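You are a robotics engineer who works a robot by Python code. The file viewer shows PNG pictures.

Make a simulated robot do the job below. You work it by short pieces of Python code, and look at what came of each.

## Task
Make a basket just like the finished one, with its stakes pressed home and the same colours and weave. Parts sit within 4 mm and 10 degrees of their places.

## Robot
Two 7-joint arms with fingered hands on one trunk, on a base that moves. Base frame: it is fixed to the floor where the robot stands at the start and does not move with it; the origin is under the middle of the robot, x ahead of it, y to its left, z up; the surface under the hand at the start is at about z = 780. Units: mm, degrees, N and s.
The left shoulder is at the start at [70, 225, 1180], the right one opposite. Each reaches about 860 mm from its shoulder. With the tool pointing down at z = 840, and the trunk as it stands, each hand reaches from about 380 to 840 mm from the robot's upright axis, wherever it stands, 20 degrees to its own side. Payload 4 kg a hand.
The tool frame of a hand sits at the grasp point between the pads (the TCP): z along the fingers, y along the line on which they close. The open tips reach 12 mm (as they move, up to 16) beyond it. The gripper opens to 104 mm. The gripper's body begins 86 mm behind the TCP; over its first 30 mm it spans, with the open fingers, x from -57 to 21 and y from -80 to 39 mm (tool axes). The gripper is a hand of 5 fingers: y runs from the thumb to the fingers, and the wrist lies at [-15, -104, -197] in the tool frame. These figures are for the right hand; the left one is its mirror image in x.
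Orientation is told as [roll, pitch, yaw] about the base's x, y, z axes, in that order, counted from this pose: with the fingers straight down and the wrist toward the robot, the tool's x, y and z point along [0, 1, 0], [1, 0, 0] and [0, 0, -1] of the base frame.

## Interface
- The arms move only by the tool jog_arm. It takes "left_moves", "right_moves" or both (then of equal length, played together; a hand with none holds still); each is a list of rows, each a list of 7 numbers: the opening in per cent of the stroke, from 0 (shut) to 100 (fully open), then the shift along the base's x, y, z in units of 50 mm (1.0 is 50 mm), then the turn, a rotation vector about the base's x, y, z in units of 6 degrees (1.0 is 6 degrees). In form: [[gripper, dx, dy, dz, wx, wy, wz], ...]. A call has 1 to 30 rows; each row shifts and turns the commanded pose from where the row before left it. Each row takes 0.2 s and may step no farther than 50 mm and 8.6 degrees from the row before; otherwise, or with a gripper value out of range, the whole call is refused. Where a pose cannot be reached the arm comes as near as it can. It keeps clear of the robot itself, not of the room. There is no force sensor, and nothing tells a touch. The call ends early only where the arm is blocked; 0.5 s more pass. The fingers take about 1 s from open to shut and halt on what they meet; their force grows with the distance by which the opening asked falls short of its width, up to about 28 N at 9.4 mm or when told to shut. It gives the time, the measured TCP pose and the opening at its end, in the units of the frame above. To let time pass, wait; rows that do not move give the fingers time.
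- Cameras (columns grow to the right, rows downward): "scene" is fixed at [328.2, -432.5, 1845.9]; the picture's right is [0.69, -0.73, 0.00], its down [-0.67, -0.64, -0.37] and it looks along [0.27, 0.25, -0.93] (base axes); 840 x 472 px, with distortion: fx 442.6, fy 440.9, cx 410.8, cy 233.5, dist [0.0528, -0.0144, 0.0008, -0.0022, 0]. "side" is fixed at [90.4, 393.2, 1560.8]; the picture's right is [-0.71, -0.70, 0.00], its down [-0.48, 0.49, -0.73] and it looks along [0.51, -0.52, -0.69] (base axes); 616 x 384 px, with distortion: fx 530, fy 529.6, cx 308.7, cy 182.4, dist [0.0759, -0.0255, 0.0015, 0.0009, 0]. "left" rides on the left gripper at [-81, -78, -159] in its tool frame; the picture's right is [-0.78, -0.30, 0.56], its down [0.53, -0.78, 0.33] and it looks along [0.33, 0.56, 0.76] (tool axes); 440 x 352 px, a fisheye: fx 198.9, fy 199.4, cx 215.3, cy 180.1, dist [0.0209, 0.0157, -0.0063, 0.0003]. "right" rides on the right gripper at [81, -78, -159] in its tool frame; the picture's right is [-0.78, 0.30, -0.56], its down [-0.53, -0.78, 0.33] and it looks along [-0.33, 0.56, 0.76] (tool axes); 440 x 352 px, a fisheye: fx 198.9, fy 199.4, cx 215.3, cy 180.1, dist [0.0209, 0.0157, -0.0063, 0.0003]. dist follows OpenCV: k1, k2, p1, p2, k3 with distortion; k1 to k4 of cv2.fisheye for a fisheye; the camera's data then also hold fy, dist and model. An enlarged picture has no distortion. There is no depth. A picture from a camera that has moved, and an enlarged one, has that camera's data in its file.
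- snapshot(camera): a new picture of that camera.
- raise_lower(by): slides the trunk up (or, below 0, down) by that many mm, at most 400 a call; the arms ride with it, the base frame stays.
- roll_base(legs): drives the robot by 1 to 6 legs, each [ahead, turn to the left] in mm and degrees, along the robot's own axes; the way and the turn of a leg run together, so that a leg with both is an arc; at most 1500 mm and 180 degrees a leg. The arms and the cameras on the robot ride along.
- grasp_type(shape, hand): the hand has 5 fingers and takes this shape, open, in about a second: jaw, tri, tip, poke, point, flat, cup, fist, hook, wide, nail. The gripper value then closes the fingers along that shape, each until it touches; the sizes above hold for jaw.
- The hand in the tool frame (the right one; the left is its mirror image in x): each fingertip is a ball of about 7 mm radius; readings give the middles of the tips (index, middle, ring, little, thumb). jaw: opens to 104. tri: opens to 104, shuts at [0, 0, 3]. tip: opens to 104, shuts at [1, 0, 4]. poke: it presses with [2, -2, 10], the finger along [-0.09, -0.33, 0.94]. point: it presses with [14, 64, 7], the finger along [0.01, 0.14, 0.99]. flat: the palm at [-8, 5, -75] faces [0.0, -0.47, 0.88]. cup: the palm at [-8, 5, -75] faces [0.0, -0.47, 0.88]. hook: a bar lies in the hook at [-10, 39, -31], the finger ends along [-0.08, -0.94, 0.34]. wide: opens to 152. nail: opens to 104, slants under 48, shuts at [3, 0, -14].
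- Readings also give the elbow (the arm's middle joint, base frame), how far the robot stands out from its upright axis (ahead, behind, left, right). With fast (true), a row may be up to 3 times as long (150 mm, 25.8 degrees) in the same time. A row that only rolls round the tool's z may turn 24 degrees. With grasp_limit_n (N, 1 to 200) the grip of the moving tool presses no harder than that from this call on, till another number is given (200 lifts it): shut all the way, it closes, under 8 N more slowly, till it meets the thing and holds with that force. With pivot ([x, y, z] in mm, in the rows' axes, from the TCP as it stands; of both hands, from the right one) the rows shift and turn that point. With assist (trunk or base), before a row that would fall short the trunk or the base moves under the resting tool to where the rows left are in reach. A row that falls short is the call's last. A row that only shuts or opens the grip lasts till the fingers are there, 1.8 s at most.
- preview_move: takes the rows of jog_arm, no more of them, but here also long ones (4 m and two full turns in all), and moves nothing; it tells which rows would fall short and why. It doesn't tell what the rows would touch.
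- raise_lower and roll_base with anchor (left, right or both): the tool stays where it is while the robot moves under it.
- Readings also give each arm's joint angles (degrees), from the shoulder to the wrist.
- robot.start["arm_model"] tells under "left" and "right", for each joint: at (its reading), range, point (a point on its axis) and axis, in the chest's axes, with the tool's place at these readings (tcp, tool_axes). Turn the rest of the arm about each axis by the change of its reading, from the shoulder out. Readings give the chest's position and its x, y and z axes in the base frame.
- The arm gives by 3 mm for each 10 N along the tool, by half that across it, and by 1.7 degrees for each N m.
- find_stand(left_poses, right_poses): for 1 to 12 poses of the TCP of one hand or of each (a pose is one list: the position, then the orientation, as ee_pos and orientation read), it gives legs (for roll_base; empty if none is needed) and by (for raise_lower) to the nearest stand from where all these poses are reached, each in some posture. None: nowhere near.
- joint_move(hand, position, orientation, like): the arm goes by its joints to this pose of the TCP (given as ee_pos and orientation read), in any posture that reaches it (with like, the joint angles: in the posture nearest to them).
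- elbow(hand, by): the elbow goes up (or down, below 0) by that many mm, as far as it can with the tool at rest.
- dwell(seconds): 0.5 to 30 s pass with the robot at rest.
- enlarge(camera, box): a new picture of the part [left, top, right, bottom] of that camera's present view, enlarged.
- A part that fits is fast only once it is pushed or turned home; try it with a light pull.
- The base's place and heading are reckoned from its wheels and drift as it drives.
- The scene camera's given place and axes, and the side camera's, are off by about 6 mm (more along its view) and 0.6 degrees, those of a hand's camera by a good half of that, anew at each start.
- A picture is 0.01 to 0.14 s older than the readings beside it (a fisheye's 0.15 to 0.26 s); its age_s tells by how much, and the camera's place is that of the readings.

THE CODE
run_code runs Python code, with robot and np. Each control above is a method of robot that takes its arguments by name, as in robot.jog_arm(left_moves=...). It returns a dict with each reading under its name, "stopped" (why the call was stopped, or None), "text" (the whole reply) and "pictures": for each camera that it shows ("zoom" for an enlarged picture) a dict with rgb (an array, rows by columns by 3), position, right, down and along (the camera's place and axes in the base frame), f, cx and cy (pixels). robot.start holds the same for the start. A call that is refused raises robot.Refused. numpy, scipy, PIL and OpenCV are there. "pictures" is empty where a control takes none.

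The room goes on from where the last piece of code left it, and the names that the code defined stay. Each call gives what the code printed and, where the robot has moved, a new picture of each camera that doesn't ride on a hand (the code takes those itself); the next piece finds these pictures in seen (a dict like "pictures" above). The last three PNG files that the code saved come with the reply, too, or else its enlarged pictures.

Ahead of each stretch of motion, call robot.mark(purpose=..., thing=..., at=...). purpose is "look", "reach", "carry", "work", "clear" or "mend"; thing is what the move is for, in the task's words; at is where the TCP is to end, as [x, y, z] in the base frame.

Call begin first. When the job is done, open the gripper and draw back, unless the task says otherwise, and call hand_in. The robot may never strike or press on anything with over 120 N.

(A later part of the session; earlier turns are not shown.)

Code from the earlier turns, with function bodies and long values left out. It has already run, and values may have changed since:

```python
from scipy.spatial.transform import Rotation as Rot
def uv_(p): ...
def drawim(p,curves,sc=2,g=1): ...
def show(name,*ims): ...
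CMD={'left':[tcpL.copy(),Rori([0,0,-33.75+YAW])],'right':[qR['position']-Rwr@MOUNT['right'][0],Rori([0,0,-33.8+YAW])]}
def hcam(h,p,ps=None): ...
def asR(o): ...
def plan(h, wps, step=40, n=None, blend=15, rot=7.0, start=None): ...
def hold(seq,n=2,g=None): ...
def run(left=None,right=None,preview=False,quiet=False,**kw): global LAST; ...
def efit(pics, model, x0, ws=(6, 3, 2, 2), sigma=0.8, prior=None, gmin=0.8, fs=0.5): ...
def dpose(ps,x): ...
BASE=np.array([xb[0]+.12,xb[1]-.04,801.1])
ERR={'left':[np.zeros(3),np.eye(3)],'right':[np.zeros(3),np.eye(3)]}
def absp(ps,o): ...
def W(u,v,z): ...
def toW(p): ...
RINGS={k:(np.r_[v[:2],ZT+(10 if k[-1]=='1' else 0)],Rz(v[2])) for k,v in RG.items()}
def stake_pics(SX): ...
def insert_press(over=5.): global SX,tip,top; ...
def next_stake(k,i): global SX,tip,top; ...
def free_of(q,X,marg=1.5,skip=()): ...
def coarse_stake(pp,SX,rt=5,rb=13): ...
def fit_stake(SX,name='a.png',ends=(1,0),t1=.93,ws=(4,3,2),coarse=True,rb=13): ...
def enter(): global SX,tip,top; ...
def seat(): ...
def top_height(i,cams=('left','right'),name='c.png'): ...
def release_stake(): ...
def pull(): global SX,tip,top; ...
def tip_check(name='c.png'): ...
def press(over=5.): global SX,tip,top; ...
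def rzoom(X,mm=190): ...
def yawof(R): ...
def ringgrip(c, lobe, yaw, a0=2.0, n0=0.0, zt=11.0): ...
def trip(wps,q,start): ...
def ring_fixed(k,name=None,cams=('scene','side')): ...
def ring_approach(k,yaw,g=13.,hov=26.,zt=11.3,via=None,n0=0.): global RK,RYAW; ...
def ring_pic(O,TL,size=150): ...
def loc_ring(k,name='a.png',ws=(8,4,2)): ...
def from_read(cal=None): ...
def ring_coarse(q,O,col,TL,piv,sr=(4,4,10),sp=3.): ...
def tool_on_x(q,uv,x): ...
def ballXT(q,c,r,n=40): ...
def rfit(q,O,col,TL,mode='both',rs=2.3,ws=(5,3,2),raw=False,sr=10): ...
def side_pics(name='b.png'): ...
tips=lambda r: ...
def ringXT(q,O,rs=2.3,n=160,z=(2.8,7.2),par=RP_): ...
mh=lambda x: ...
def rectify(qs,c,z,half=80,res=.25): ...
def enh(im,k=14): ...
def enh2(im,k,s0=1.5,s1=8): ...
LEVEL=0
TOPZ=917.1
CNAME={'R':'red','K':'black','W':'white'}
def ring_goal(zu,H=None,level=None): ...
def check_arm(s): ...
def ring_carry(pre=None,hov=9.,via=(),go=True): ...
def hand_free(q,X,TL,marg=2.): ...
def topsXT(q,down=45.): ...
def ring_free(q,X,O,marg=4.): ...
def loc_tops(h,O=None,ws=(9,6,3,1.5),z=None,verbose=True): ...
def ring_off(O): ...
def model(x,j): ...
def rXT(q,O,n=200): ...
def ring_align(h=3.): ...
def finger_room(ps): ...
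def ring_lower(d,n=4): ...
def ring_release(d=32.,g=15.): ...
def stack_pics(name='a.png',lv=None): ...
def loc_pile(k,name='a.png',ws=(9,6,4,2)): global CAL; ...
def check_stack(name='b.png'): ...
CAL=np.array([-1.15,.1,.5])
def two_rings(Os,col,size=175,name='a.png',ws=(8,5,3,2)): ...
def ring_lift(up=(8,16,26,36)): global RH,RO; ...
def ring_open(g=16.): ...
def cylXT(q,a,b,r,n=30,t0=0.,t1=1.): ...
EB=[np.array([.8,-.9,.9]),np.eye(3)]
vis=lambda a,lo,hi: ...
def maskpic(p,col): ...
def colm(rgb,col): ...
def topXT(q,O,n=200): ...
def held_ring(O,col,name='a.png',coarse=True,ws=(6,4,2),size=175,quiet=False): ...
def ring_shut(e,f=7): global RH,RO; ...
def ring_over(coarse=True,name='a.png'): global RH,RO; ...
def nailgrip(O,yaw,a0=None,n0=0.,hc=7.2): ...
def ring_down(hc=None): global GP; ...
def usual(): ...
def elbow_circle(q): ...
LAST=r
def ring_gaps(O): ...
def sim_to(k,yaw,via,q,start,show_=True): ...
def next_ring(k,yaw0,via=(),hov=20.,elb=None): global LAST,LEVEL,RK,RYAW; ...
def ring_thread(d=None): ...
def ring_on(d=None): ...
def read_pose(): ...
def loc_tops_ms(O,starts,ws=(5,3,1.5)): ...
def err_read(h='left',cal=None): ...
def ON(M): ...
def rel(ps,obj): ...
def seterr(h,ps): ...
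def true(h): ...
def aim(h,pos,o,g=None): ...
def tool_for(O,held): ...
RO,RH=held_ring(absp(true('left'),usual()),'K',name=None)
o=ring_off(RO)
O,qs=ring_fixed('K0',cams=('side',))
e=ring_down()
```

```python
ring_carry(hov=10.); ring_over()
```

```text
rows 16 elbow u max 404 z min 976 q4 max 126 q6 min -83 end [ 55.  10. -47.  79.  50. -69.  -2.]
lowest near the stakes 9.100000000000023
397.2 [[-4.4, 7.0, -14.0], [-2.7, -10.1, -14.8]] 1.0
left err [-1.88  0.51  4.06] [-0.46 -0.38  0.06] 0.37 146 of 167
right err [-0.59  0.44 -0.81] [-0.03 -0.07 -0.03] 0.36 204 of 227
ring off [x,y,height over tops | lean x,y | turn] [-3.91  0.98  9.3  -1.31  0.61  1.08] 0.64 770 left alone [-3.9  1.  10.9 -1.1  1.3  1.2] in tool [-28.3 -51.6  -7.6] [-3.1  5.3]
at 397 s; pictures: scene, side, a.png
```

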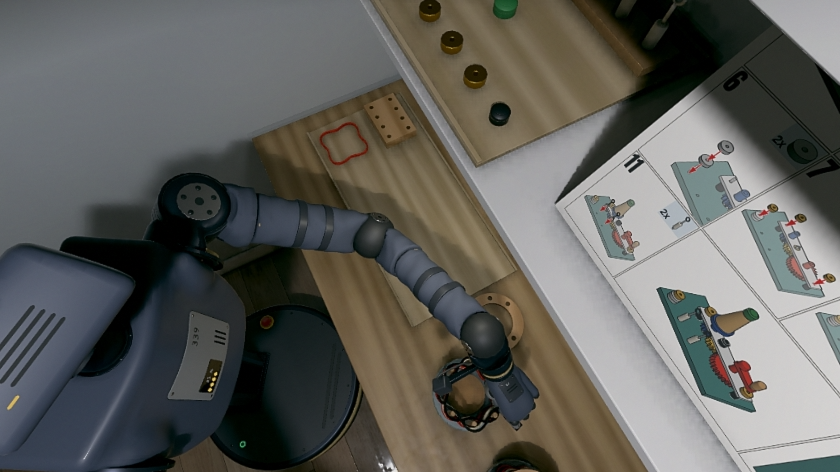

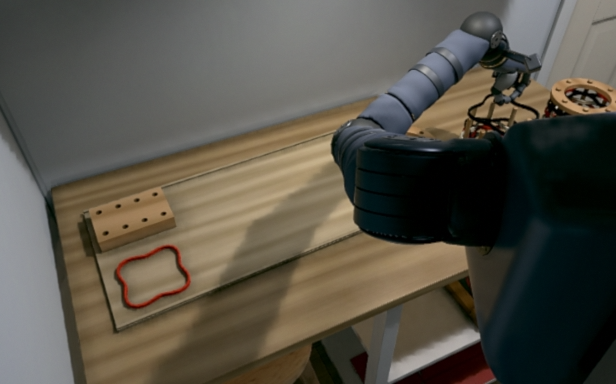

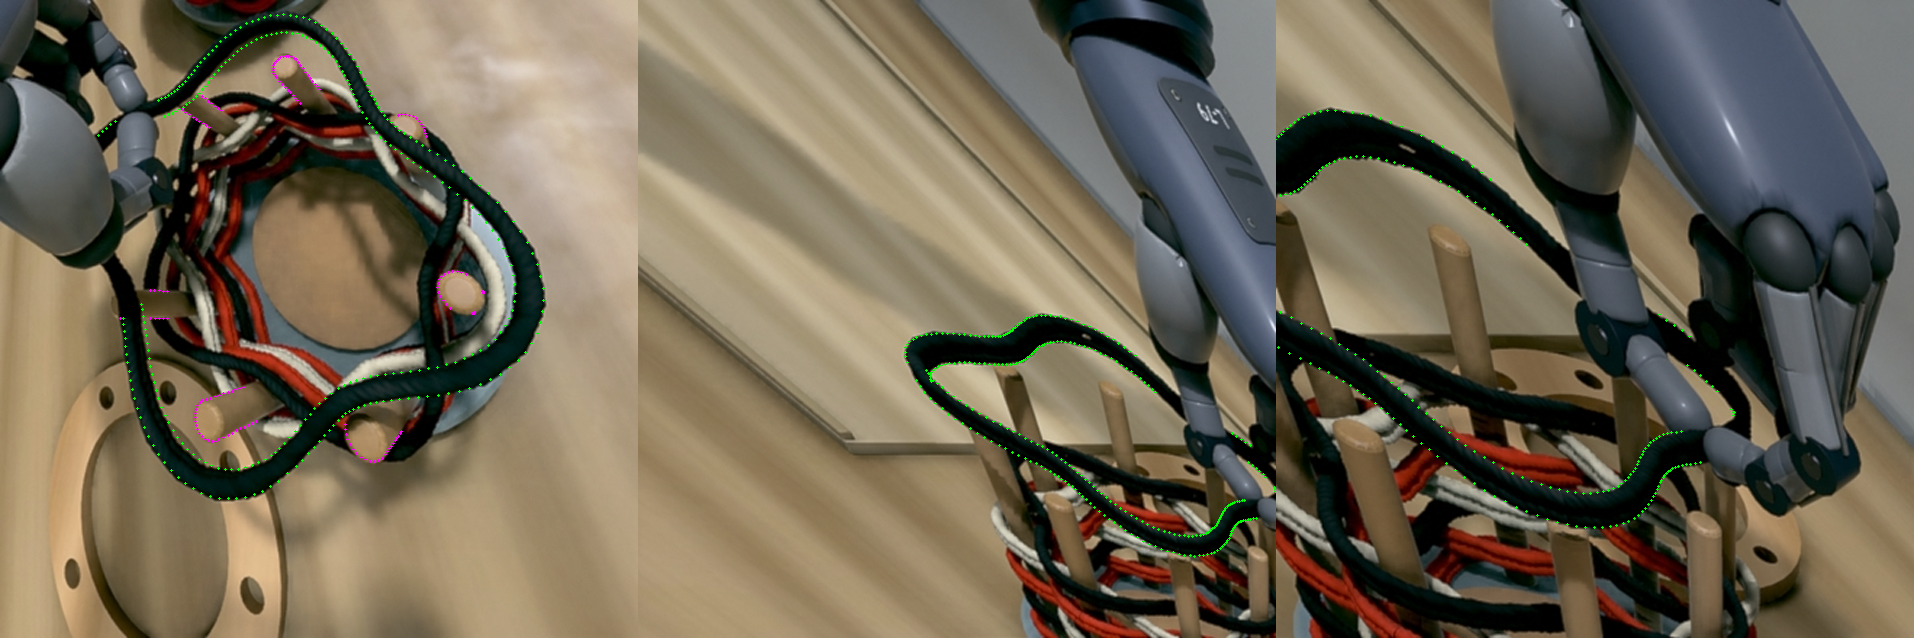

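```python
if ring_thread(): ring_open()
```

```text
left err [0.26 0.35 2.32] [-0.44 -0.37  0.25] 0.32 155 of 183
right err [-0.78  0.26 -0.55] [-0.06 -0.08 -0.01] 0.41 187 of 206
ring off [x,y,height over tops | lean x,y | turn] [ 1.9  -0.25  2.74  0.01 -0.03  0.32] 0.57 789 left alone [ 2.1 -0.2  3.   0.5  0.5  0.3] in tool [-28.4 -51.4  -9.1] [-3.1  5.3]
{'thumb': 7.1, 'index': 4.0, 'middle': 9.1, 'ring': 12.3, 'little': 19.8}
399.4 [[-4.4, 7.0, -14.0], [-2.7, -10.1, -14.8]]
left err [ 0.5  -0.23  2.73] [-0.38 -0.99  0.06] 0.37 149 of 176
right err [-0.39 -0.13 -0.96] [0.05 0.01 0.01] 0.34 178 of 209
ring off [x,y,height over tops | lean x,y | turn] [ 0.38 -0.6  -4.96 -0.02 -0.14 -0.23] 0.65 631 left alone [ 0.5 -0.5 -4.6 -0.1  0.5 -0.2] in tool [-28.4 -51.4  -8.9] [-2.5  5.2]
[(1.9, -4.8), (1.6, -4.9), (2.7, -5.1), (1.5, -5.1), (2.2, -5.1), (2.5, -5.0), (1.3, -4.9), (2.6, -4.8)]
401.0 [[-4.4, 7.0, -14.0], [-2.7, -10.1, -14.8]]
left err [1.12 0.48 1.03] [ 0.38 -0.78 -0.21] 0.26 181 of 199
right err [-0.08  0.34 -1.09] [-0.01 -0.04  0.01] 0.36 210 of 255
ring off [x,y,height over tops | lean x,y | turn] [  0.51   0.92 -30.3    0.43  -0.29   0.16] 0.59 529 left alone [  0.6   0.9 -30.2   0.7  -0.3   0.3] in tool [-28.8 -51.5  -9.4] [-2.3  4.7]
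402.5 [[-3.4, 15.7, -14.0], [-3.7, -16.1, -14.9]]
at 403 s; pictures: scene, side, a.png, b.png
```

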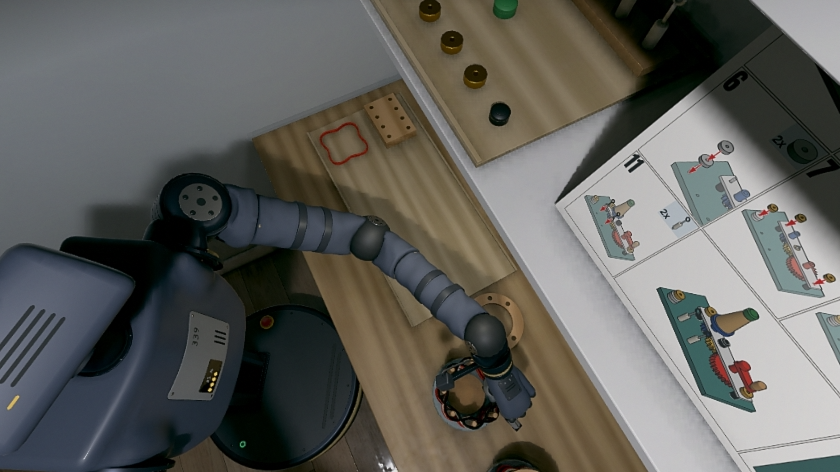

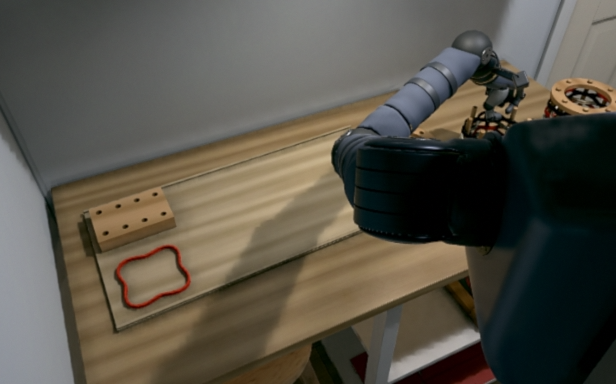

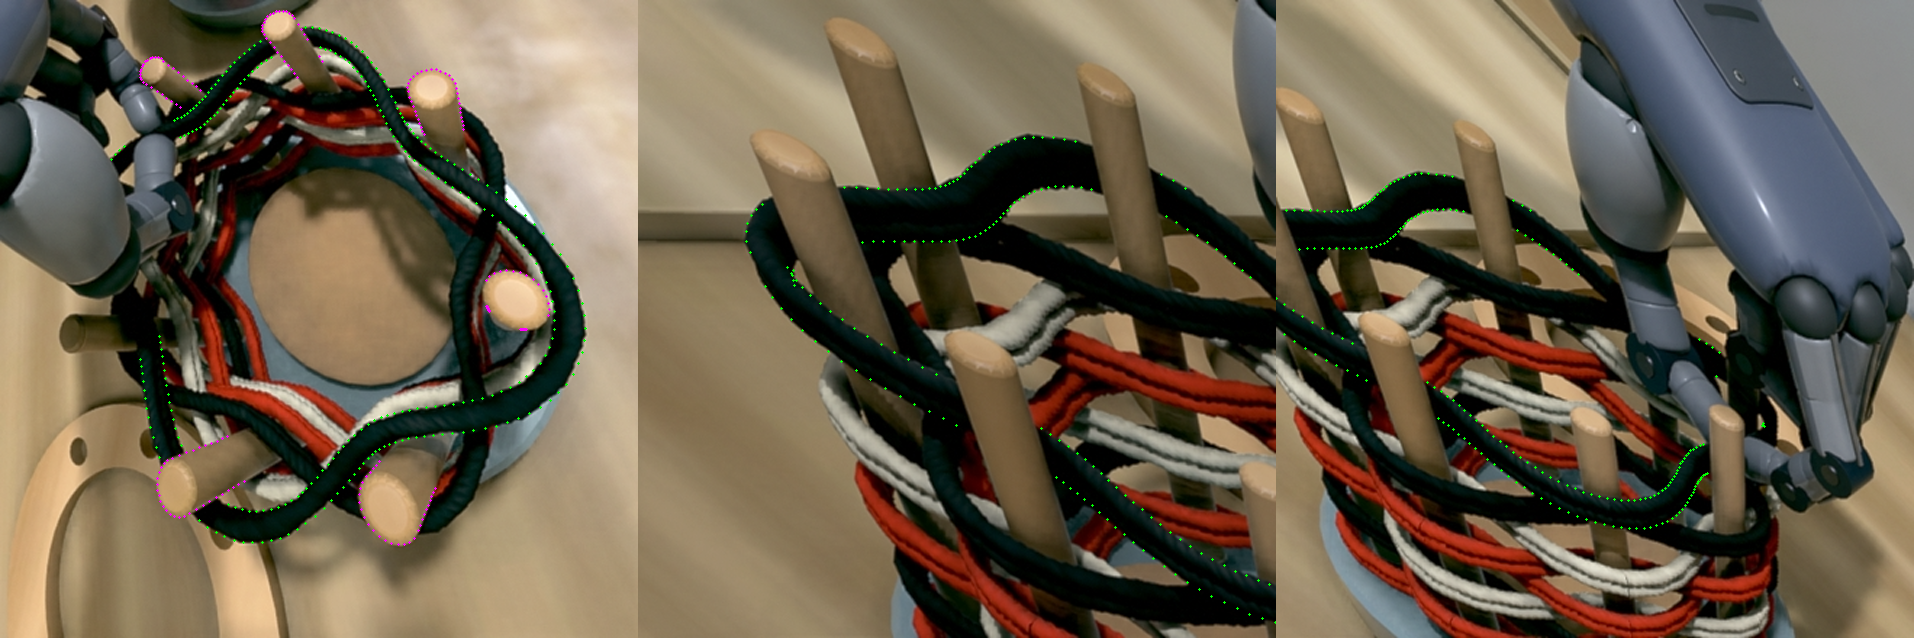

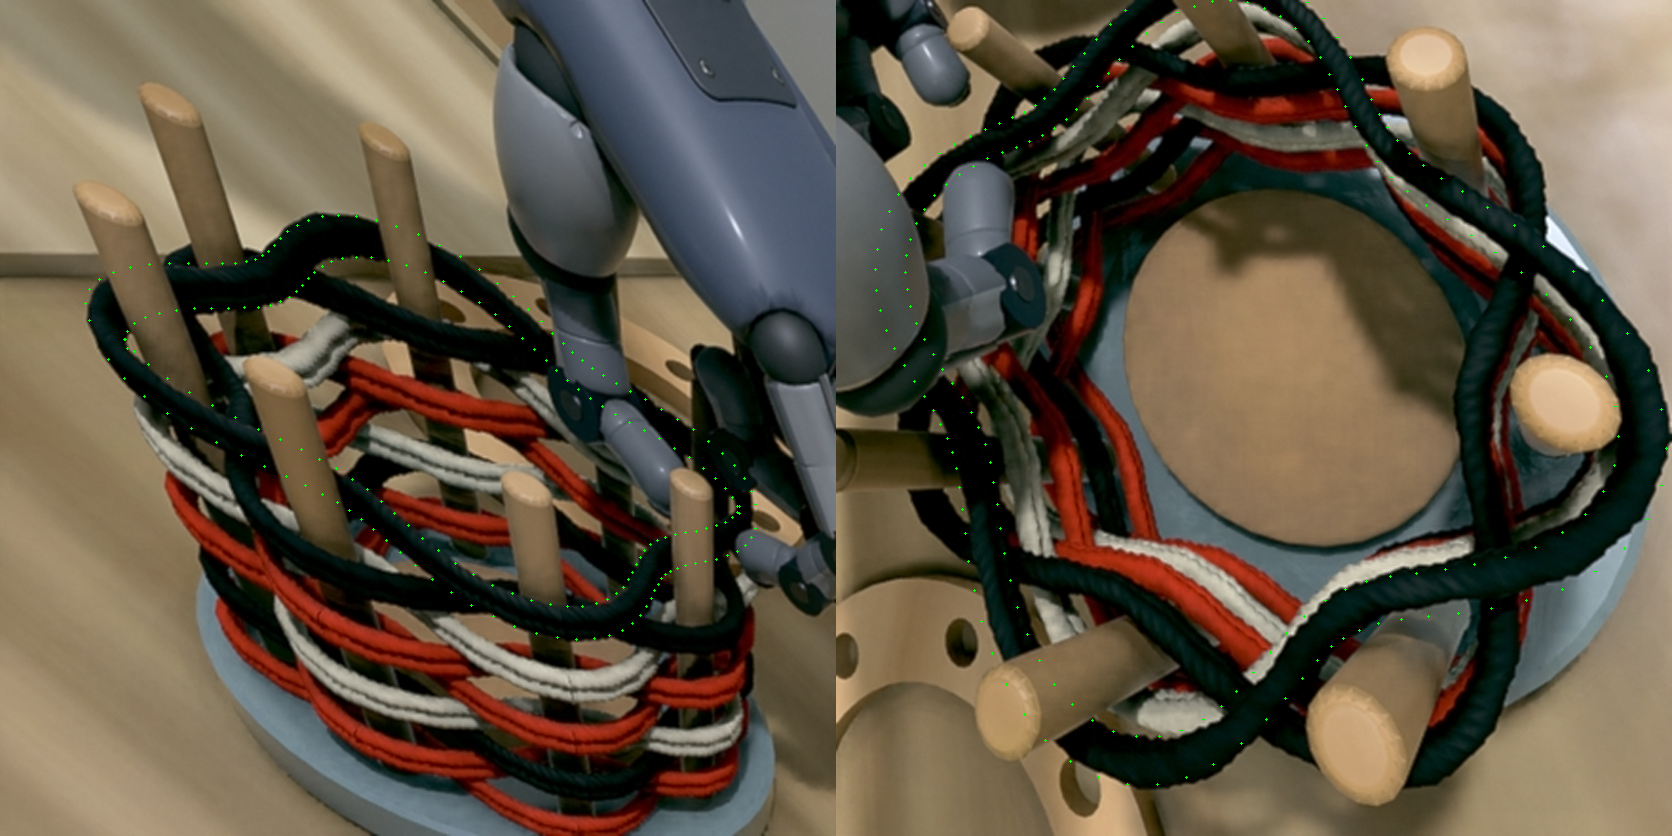

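```python
O,qs=ring_fixed('Rb0'); RINGS['Rb0']=O; print(O[0],yawof(O[1]),uv_(O[0]))
q0=np.array(LAST['left_joint angles']); print(q0, LAST['left_elbow'])
for y0,via in [(-28,[(W(60,700,880),1.1),(W(280,720,865),1.25)]),(-28,[(W(60,730,880),.9),(W(280,730,865),1.1)]),(-28,[])]:
    yaw=y0+((yawof(RINGS['Rb0'][1])-54.9-y0+45)%90-45); print(yaw,uv_(nailgrip(RINGS['Rb0'],yaw))); sim_to('Rb0',yaw,via,q0,CMD['left'])
```

```text
Rb0 moved [-0.18 -0.07  0.07] 0.51 414
[700.86 166.2  788.  ] 26.85491866834239 [376.46 614.08]
[ 52.8   9.8 -47.2  74.6  51.2 -66.   -6.9] [505.5, -154.7, 994.9]
-28.045081331657613 [397.99 668.15]
[ 53.  10. -47.  76.  51. -67.  -6.] [ 14. 532. 995.]
[ 49.  21. -44.  97.  47. -76.  10.] [ 80. 544. 985.]
[ 37.  37. -36. 120.  43. -83.  26.] [189. 530. 973.]
[ 26.  48. -28. 127.  37. -84.  40.] [262. 507. 983.]
[ 14.  57. -18. 127.  33. -85.  53.] [ 321.  481. 1005.]
[ -2.  66.  -5. 124.  33. -82.  64.] [ 370.  454. 1044.]
[-37.  62.  33. 120.  37. -72.  52.] [ 414.  376. 1052.]
[-50.  50.  51. 110.  50. -59.  24.] [ 423.  297. 1041.]
[-55.  44.  53.  95.  71. -46. -11.] [ 423.  261. 1040.]
[-54.  44.  51.  94.  71. -44. -12.] [ 421.  263. 1036.]
q4 max 127.8256737518861 q2 max 69.86907774355949 u max 426.3064687209067
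-28.045081331657613 [397.99 668.15]
[ 53.  10. -47.  76.  51. -67.  -6.] [ 14. 532. 995.]
[ 49.  21. -43.  98.  47. -76.  10.] [ 82. 544. 984.]
[ 36.  38. -35. 121.  44. -82.  26.] [196. 529. 974.]
[ 23.  53. -24. 124.  42. -78.  35.] [292. 500. 998.]
[  6.  65. -10. 119.  42. -70.  45.] [ 358.  469. 1042.]
[-32.  67.  26. 116.  46. -62.  42.] [ 410.  404. 1070.]
[-45.  55.  47. 109.  51. -60.  24.] [ 421.  331. 1043.]
[-54.  44.  57.  99.  69. -51.  -9.] [ 422.  260. 1038.]
[-51.  43.  51.  94.  70. -47. -13.] [ 415.  261. 1025.]
q4 max 123.86020358077504 q2 max 72.52562243111244 u max 423.0513487641854
-28.045081331657613 [397.99 668.15]
[ 53.  10. -47.  76.  51. -67.  -6.] [ 14. 532. 995.]
[ 49.  21. -43.  98.  47. -76.  10.] [ 82. 544. 984.]
[ 36.  38. -35. 122.  44. -82.  26.] [198. 529. 974.]
[ 14.  60. -20. 132.  48. -71.  32.] [ 330.  483. 1018.]
[-40.  69.  27. 133.  51. -55.  31.] [ 418.  398. 1083.]
[-54.  51.  47. 125.  59. -55.  12.] [ 430.  298. 1055.]
[-58.  45.  56. 111.  67. -51.  -2.] [ 429.  259. 1055.]
[-55.  45.  53.  95.  71. -45. -11.] [ 424.  262. 1044.]
[-54.  45.  51.  94.  71. -44. -11.] [ 423.  263. 1039.]
q4 max 133.66206325203584 q2 max 76.72425702909338 u max 429.7774070308862
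at 403 s; pictures: 2058_zoom.png, 2059_zoom.png
```

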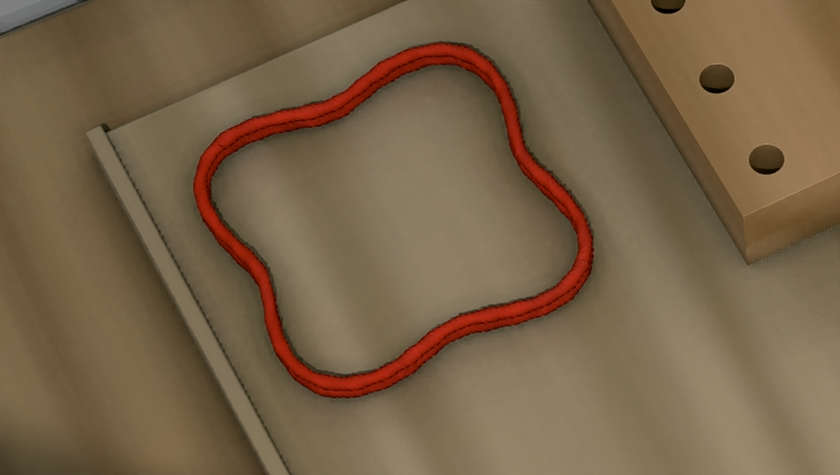

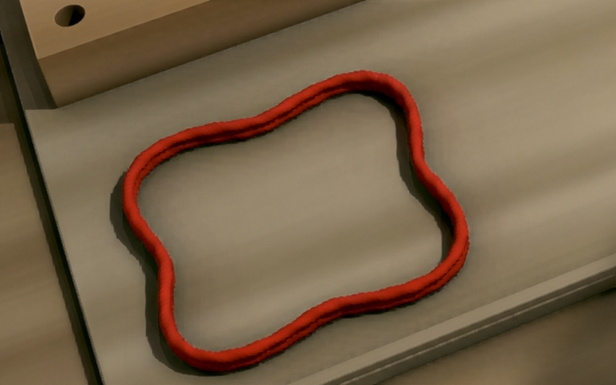

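```python
TL=true('left'); 
z=rzoom(TL[0]+TL[1]@[5,20,-35],90); q=hcam('right',z,true('right')); show('a.png',drawim(q,[],2,.9))
```

```text
at 403 s; pictures: a.png
```

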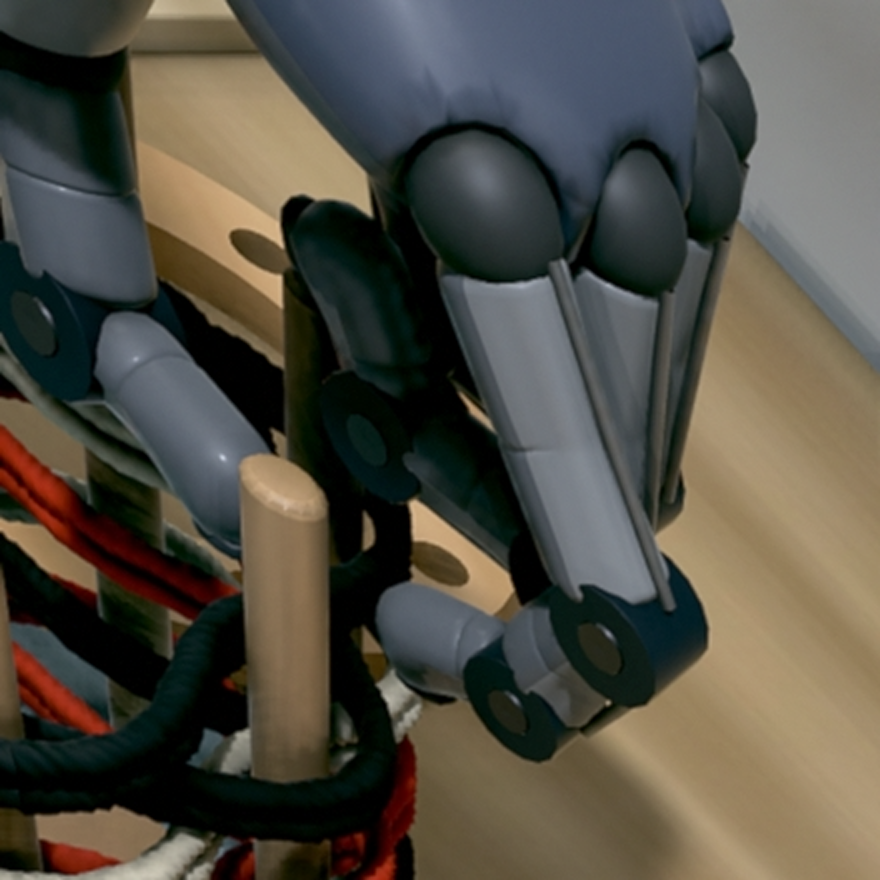

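```python
for y0,via in [(-118,[]),(-118,[(W(60,720,880),1.),(W(240,700,865),1.)]),(62,[(W(60,700,890),.55),(W(280,660,865),.9)])]:
    yaw=y0+((yawof(RINGS['Rb0'][1])-54.9-y0+45)%90-45); print(yaw,uv_(nailgrip(RINGS['Rb0'],yaw))); sim_to('Rb0',yaw,via,q0,CMD['left'])
```

```text
-118.04508133165763 [322.4  635.61]
[ 53.  10. -47.  76.  51. -67.  -6.] [ 14. 532. 995.]
[ 50.  21. -43.  95.  56. -75.  -3.] [ 83. 548. 990.]
[ 38.  41. -35. 114.  67. -76.  -7.] [206. 538. 989.]
[ 19.  62. -21. 119.  84. -66. -24.] [ 332.  493. 1035.]
[-32.  76.  21. 115. 104. -58. -52.] [ 409.  433. 1107.]
[-43.  62.  40. 102. 105. -77. -76.] [ 421.  367. 1063.]
[-44.  61.  43.  81. 107. -87. -98.] [ 422.  360. 1062.]
[ -40.   61.   35.   76.  107.  -84. -104.] [ 417.  367. 1053.]
q4 max 119.11471893930883 q2 max 80.1633315381853 u max 423.1786138897895
-118.04508133165763 [322.4  635.61]
[ 53.  10. -47.  76.  51. -67.  -6.] [ 14. 532. 995.]
[ 50.  21. -43.  94.  56. -75.  -3.] [ 78. 548. 991.]
[ 40.  39. -35. 112.  67. -77.  -7.] [195. 541. 988.]
[ 30.  54. -26. 108.  83. -74. -29.] [ 284.  520. 1017.]
[ 22.  64. -18.  95.  97. -76. -55.] [ 332.  501. 1048.]
[ -2.  77.  -3.  87. 114. -73. -77.] [ 386.  468. 1106.]
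[-35.  70.  34.  81. 112. -84. -91.] [ 414.  410. 1086.]
[ -41.   61.   38.   77.  107.  -86. -102.] [ 418.  365. 1055.]
[ -39.   60.   35.   76.  106.  -85. -103.] [ 416.  367. 1051.]
q4 max 111.93459581455248 q2 max 79.7400786371256 u max 421.3726713272801
61.95491866834239 [430.53 592.56]
[ 53.  10. -47.  76.  51. -67.  -6.] [ 14. 532. 995.]
[ 50.  17. -45.  94.  42. -76.  15.] [ 57. 540. 985.]
[ 41.  25. -42. 115.  29. -89.  38.] [115. 528. 961.]
[  33.   33.  -37.  128.   22. -100.   54.] [177. 513. 950.]
[ 19.  47. -22. 131.  24. -97.  62.] [274. 487. 969.]
[  3.  58.  -5. 126.  27. -92.  70.] [ 344.  454. 1003.]
[-12.  58.   8. 128.  24. -99.  83.] [ 371.  418. 1008.]
[ -22.   54.   21.  126.   22. -107.   90.] [382. 382. 999.]
[ -32.   47.   35.  121.   19. -109.   92.] [389. 331. 988.]
[-43.  38.  49. 114.  17. -99.  89.] [390. 259. 985.]
[-42.  36.  44. 110.  14. -94.  91.] [383. 254. 977.]
q4 max 130.84109308394397 q2 max 58.7357319516198 u max 391.83449329897775
at 403 s; pictures: none, as the robot has not moved
```

```python
yaw=62+((yawof(RINGS['Rb0'][1])-54.9-62+45)%90-45)
for via in ([(W(60,720,885),.52),(W(290,690,865),.82)],[(W(40,730,885),.5),(W(270,700,865),.78)]):
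    sim_to('Rb0',yaw,via,q0,CMD['left'])
print(uv_(BASE))
```

```text
[ 53.  10. -47.  76.  51. -67.  -6.] [ 14. 532. 995.]
[ 50.  17. -45.  94.  43. -76.  14.] [ 55. 540. 986.]
[ 42.  24. -42. 114.  30. -88.  37.] [113. 529. 961.]
[ 34.  32. -38. 127.  23. -99.  53.] [171. 514. 950.]
[ 21.  47. -24. 129.  26. -94.  58.] [269. 491. 970.]
[  6.  58.  -8. 123.  29. -86.  64.] [ 339.  462. 1006.]
[-14.  61.  10. 124.  28. -89.  75.] [ 379.  421. 1023.]
[-27.  55.  27. 122.  25. -95.  80.] [ 393.  374. 1011.]
[-35.  47.  40. 119.  21. -99.  84.] [395. 319. 995.]
[-42.  37.  49. 114.  16. -99.  88.] [388. 258. 982.]
[-41.  35.  44. 110.  13. -94.  90.] [381. 253. 974.]
q4 max 129.3509480515412 q2 max 61.308629533113205 u max 395.190983455699
[ 53.  10. -47.  76.  51. -67.  -6.] [ 14. 532. 995.]
[ 50.  17. -45.  94.  43. -76.  15.] [ 56. 540. 986.]
[ 42.  24. -42. 114.  30. -88.  38.] [114. 529. 961.]
[ 34.  32. -37. 127.  23. -99.  53.] [173. 514. 951.]
[ 22.  47. -24. 127.  26. -92.  57.] [267. 494. 971.]
[  9.  57. -10. 120.  30. -84.  61.] [ 331.  468. 1003.]
[-13.  61.   9. 122.  28. -87.  74.] [ 378.  424. 1024.]
[-27.  56.  28. 120.  25. -93.  79.] [ 394.  374. 1013.]
[-37.  46.  41. 119.  20. -98.  83.] [396. 310. 995.]
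[-42.  37.  49. 114.  16. -99.  88.] [388. 258. 983.]
[-41.  35.  44. 110.  14. -94.  90.] [381. 253. 974.]
q4 max 127.95994047494118 q2 max 61.404851399254156 u max 396.52614785732516
[-348.23  573.83]
at 403 s; pictures: none, as the robot has not moved
```

```python
next_ring('Rb0',62,via=[(W(60,720,885),.52),(W(290,690,865),.82)])
```

```text
rows 31 elbow u max 395 z min 951 q4 max 129 q6 min -100 end [-42.  36.  47. 112.  15. -96.  89.]
410.0 yaw 61.95491866834239 [[-3.4, 15.7, -14.0], [-3.7, -16.1, -14.9]] elbow [385.3  256.21] 981.9 [-41.9, 36.6, 47.6, 111.6, 15.8, -96.7, 88.3]
base moved [-0.03  0.02  0.01] 0.23 180
disc off [-1.5   1.03] 0.21 101
tops off [[-0.0, -0.1], [-0.1, -0.0], [-0.0, 0.0], [-0.0, -0.0], [0.0, -0.1], [0.2, -0.1], [0.1, 0.0], [0.0, 0.0]]
ring 9 off its place [ 0.2  0.3 -0.6 -0.  -0.1  1.6] 0.51 571
true-cmd [ 3.46  3.23 -0.7 ] [ 1.92  4.34 -0.84] true-read [ 0.44  0.83 -2.78] 0.44 191 of 334
at 410 s; pictures: scene, side, b.png, a.png
```

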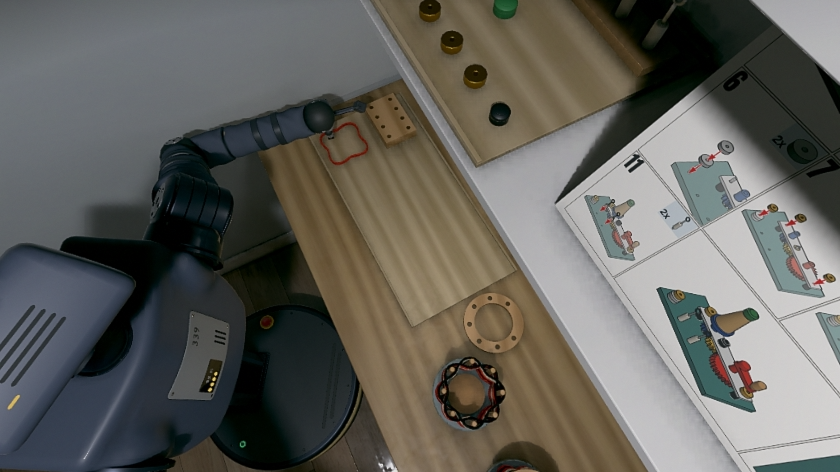

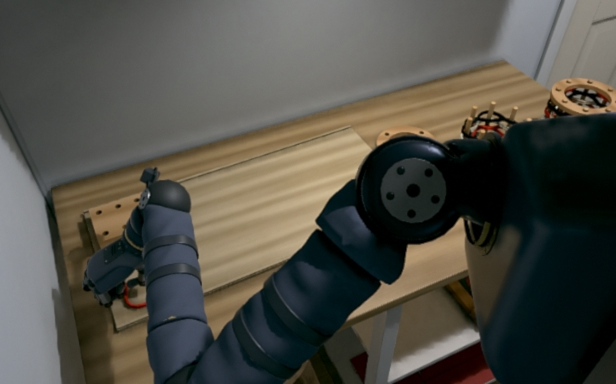

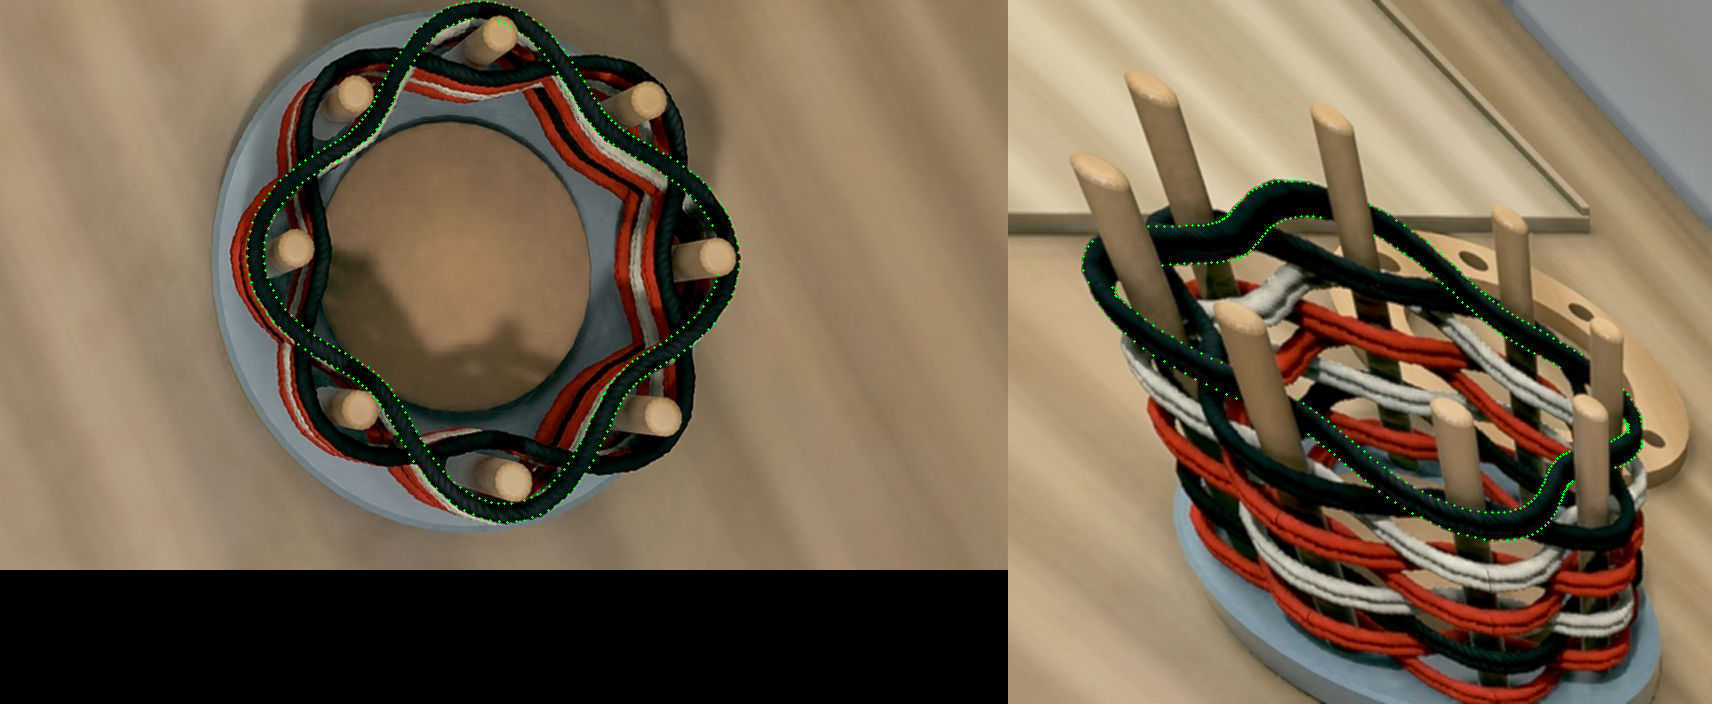

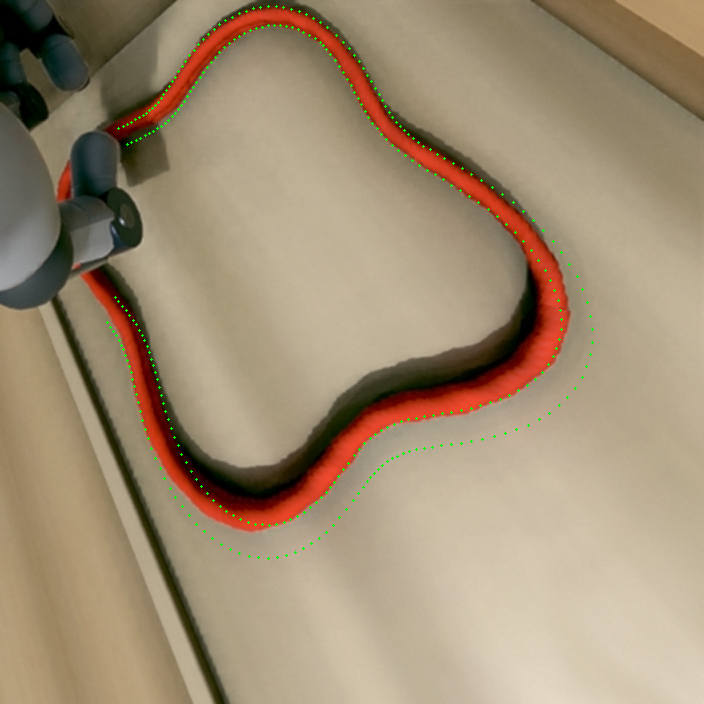

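```python
def loc_pile2(k,starts=((0,0,0),),name='a.png',ws=(7,4,2),cal=None):
    global CAL
    err_read(cal=np.zeros(3) if cal is None else cal); print('read-cmd',ERR['left'][0],Rot.from_matrix(ERR['left'][1]).as_rotvec(degrees=True))
    t=true('left'); O=RINGS[k]; z=ring_pic(O,t,175); m=maskpic(z,k[0]); q=hcam('left',m,t); X=rXT(q,O)[0]; ok=hand_free(q,X,t)
    def model(x,j): q=hcam('left',m,dpose(t,x)); X,T=rXT(q,O); return q,X[ok],T[ok]
    res=[efit([m],model,np.r_[s,0,0,0].astype(float),ws,prior=lambda x:np.r_[x[:3]/10,x[3:5]/.2,x[5]/.5]*.5,gmin=2) for s in starts]; res.sort(key=lambda r:-r[2]+60*r[1])
    x,e,n=res[0]; TL=dpose(t,x); seterr('left',TL); CAL=TL[0]-toW(LAST['left_ee_pos'])
    print('true-cmd',ERR['left'][0],Rot.from_matrix(ERR['left'][1]).as_rotvec(degrees=True),'true-read',CAL,e,n,'of',ok.sum())
    if name: show(name,drawim(hcam('left',z,t),[model(0*x,0)[1]],1.6,.9),drawim(hcam('left',z,TL),[model(x,0)[1]],1.6,.9))
loc_pile2('Rb0',starts=[(a,b,c) for a in (-4,0,4) for b in (-4,0,4) for c in (-3,0,3)])
```

```text
read-cmd [3.03 2.4  2.08] [-0.12  0.41 -0.31]
true-cmd [ 0.85 -0.7   2.79] [-0.23  0.24 -0.14] true-read [-2.17 -3.1   0.71] 0.34 326 of 331
at 410 s; pictures: a.png
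```

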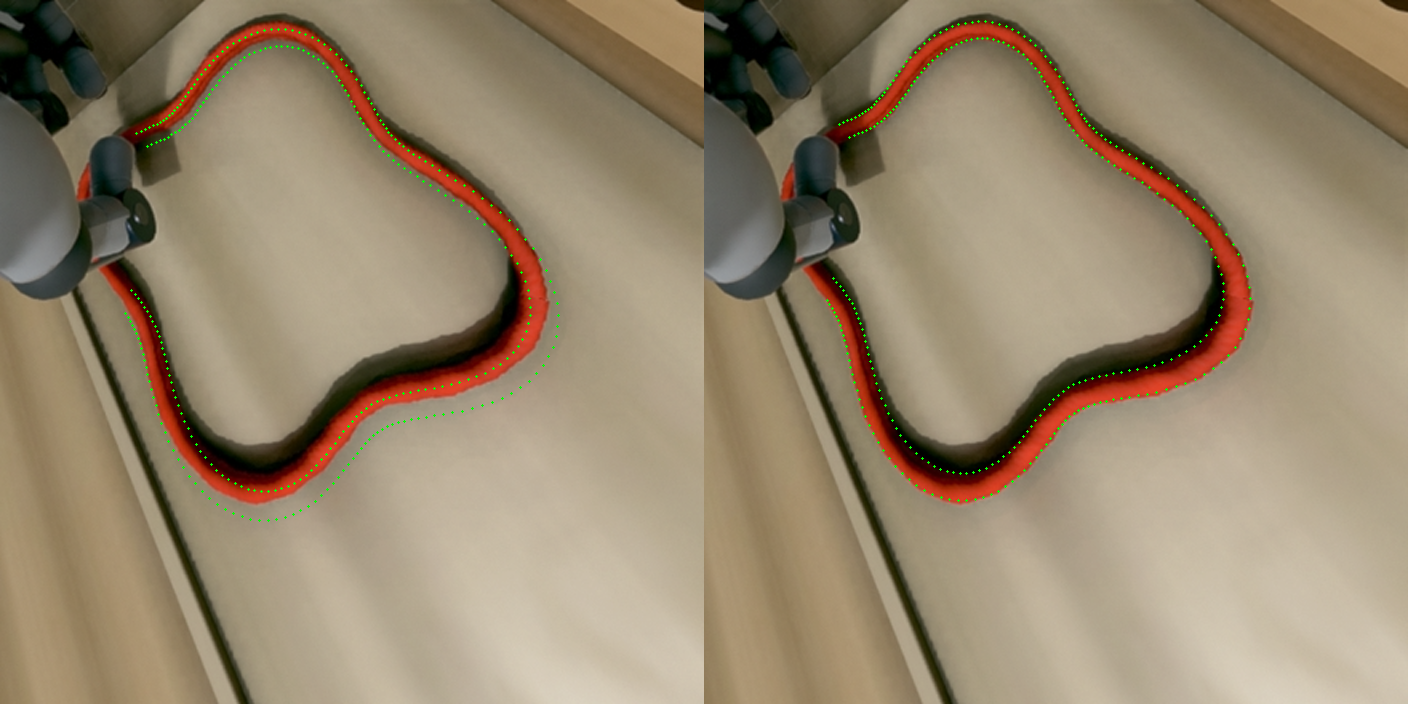

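```python
e=ring_down()
if np.abs(e).max()<3.2:
    if ring_shut(e): ring_lift()
```

```text
true-cmd [ 1.37 -1.14  2.51] [-0.14  0.38 -0.39] true-read [-0.9  -1.94 -0.12] 0.43 300 of 324
411.4 [[-3.4, 15.7, -14.0], [-3.7, -16.1, -14.9]] off (tool axes) [-1.43  1.63 -1.07]
413.1 [[-4.0, 5.8, -14.9], [-2.6, -9.2, -16.1]] 3.5
ring in tool [-29.92 -50.47 -10.62] underside at pinch -7.4 up [0.6 3.4] | world [698.44 166.55 791.49] [  2.47   2.31 115.77] 0.4 299 of 309
414.4 [[-3.6, 6.1, -12.4], [-2.6, -9.2, -16.1]] 1.8
ring in tool [-29.87 -50.79 -10.87] underside at pinch -7.3 up [-1.9  5. ] | world [698.81 164.29 827.11] [  4.88   1.35 116.07] 0.47 302 of 310
at 414 s; pictures: scene, side, a.png
```

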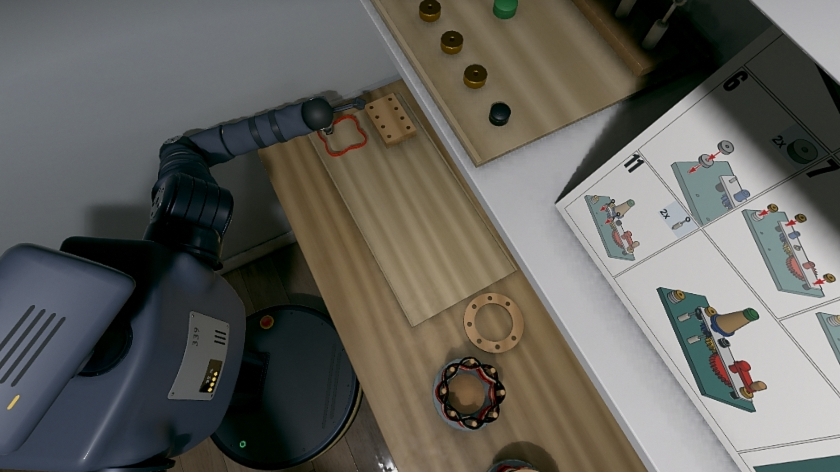

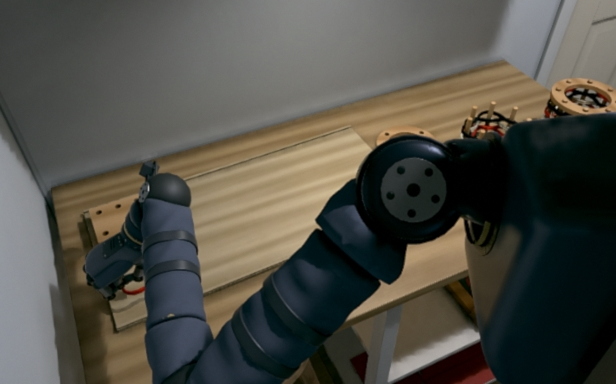

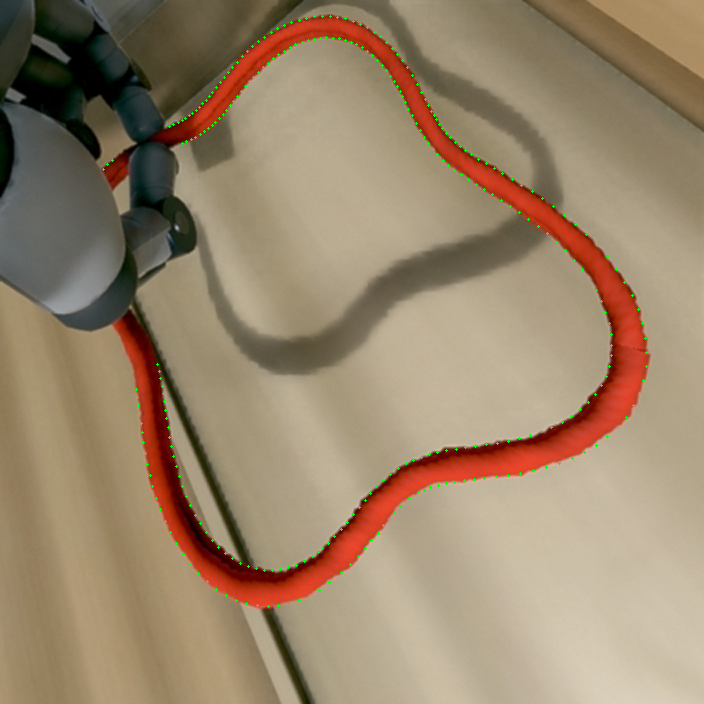

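```python
ring_carry(hov=10.,via=[(W(300,660,868),asR(42.),None),(W(70,700,900),asR(10.),None)]); err_read(); ring_over()
```

```text
rows 26 elbow u max 392 z min 959 q4 max 126 q6 min -124 end [ 54.  13. -54.  91.  21. -84.  48.]
Traceback (most recent call last):
  File "code210", line 1, in <module>
    ring_carry(hov=10.,via=[(W(300,660,868),asR(42.),None),(W(70,700,900),asR(10.),None)]); err_read(); ring_over()
    ~~~~~~~~~~^^^^^^^^^^^^^^^^^^^^^^^^^^^^^^^^^^^^^^^^^^^^^^^^^^^^^^^^^^^^^^^^^^^^^^^^^^^^
  File "code129", line 15, in ring_carry
    s=(pre or [])+plan('left',wps,step=40,blend=16,start=st); check_arm(s)
                                                              ~~~~~~~~~^^^
  File "code129", line 8, in check_arm
    print('rows',len(s),'elbow u max %.0f z min %.0f q4 max %.0f q6 min %.0f'%(um,zm,Q[:,3].max(),Q[:,5].min()),'end',Q[-1].round(0)); assert um<440 and zm>890 and Q[:,3].max()<143 and Q[:,5].min()>-114
                                                                                                                                              ^^^^^^^^^^^^^^^^^^^^^^^^^^^^^^^^^^^^^^^^^^^^^^^^^^^^^^^^^^^^
AssertionError
at 414 s; pictures: none, as the robot has not moved
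```

```python
def carry2(via,hov=10.,go=True):
    ERR['left']=[EB[0].copy(),EB[1].copy()]; gp,gR=ring_goal(TOPZ+hov); g=aim('left',gp,gR); p0=CMD['left'][0]; d=(via[-1][0]-gp)[:2]; d/=np.linalg.norm(d)
    s=plan('left',list(via)+[(np.r_[gp[:2]+d*25,gp[2]+10],g[1],None),g],step=40,blend=16); check_arm(s)
    low=min((absp((x[0],x[1]),RH)[0][2] for x in s if np.linalg.norm((absp((x[0],x[1]),RH)[0]-BASE)[:2])<150)); print('lowest near the stakes',low-TOPZ); assert low-TOPZ>6
    if not go: return s
    robot.mark(purpose='carry',thing=CNAME[RK[0]]+' weaver ring',at=list(ring_goal(max(801.1+10*LEVEL,TOPZ-30))[0]))
    s=hold(s,3)
    for i in range(0,len(s),30): r=run(s[i:i+30],quiet=True); assert not r['stopped']
    print(r['time'],tips(r),r['left_width'],r['left_joint angles'])
via=[(W(290,690,868),asR(28.),None),(W(60,720,900),asR(-12.),None),(W(-140,670,934),asR(-38.),None)]
s=carry2(via,go=False)
```

```text
rows 24 elbow u max 399 z min 979 q4 max 123 q6 min -101 end [ 52.  11. -50.  91.  18. -85.  46.]
lowest near the stakes 9.100000000000023
at 414 s; pictures: none, as the robot has not moved
```

```python
carry2(via); ring_over()
```

```text
rows 24 elbow u max 399 z min 979 q4 max 123 q6 min -101 end [ 52.  11. -50.  91.  18. -85.  46.]
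lowest near the stakes 9.100000000000023
419.8 [[-3.6, 6.1, -12.4], [-2.6, -9.2, -16.1]] 1.6 [52.0, 10.9, -50.0, 90.8, 18.6, -85.1, 44.9]
left err [1.05 0.83 0.98] [ 0.5  -0.89 -0.13] 0.24 154 of 176
right err [-0.08  0.28 -0.79] [-0.05 -0.09  0.04] 0.32 213 of 201
ring off [x,y,height over tops | lean x,y | turn] [ 0.47  1.94  8.76 -1.21 -0.82 -0.46] 0.54 751 left alone [ 0.4  1.9  8.5 -2.1 -0.8 -0.5] in tool [-29.6 -50.8 -10.1] [-2.3  5.1]
at 420 s; pictures: scene, side, a.png
```

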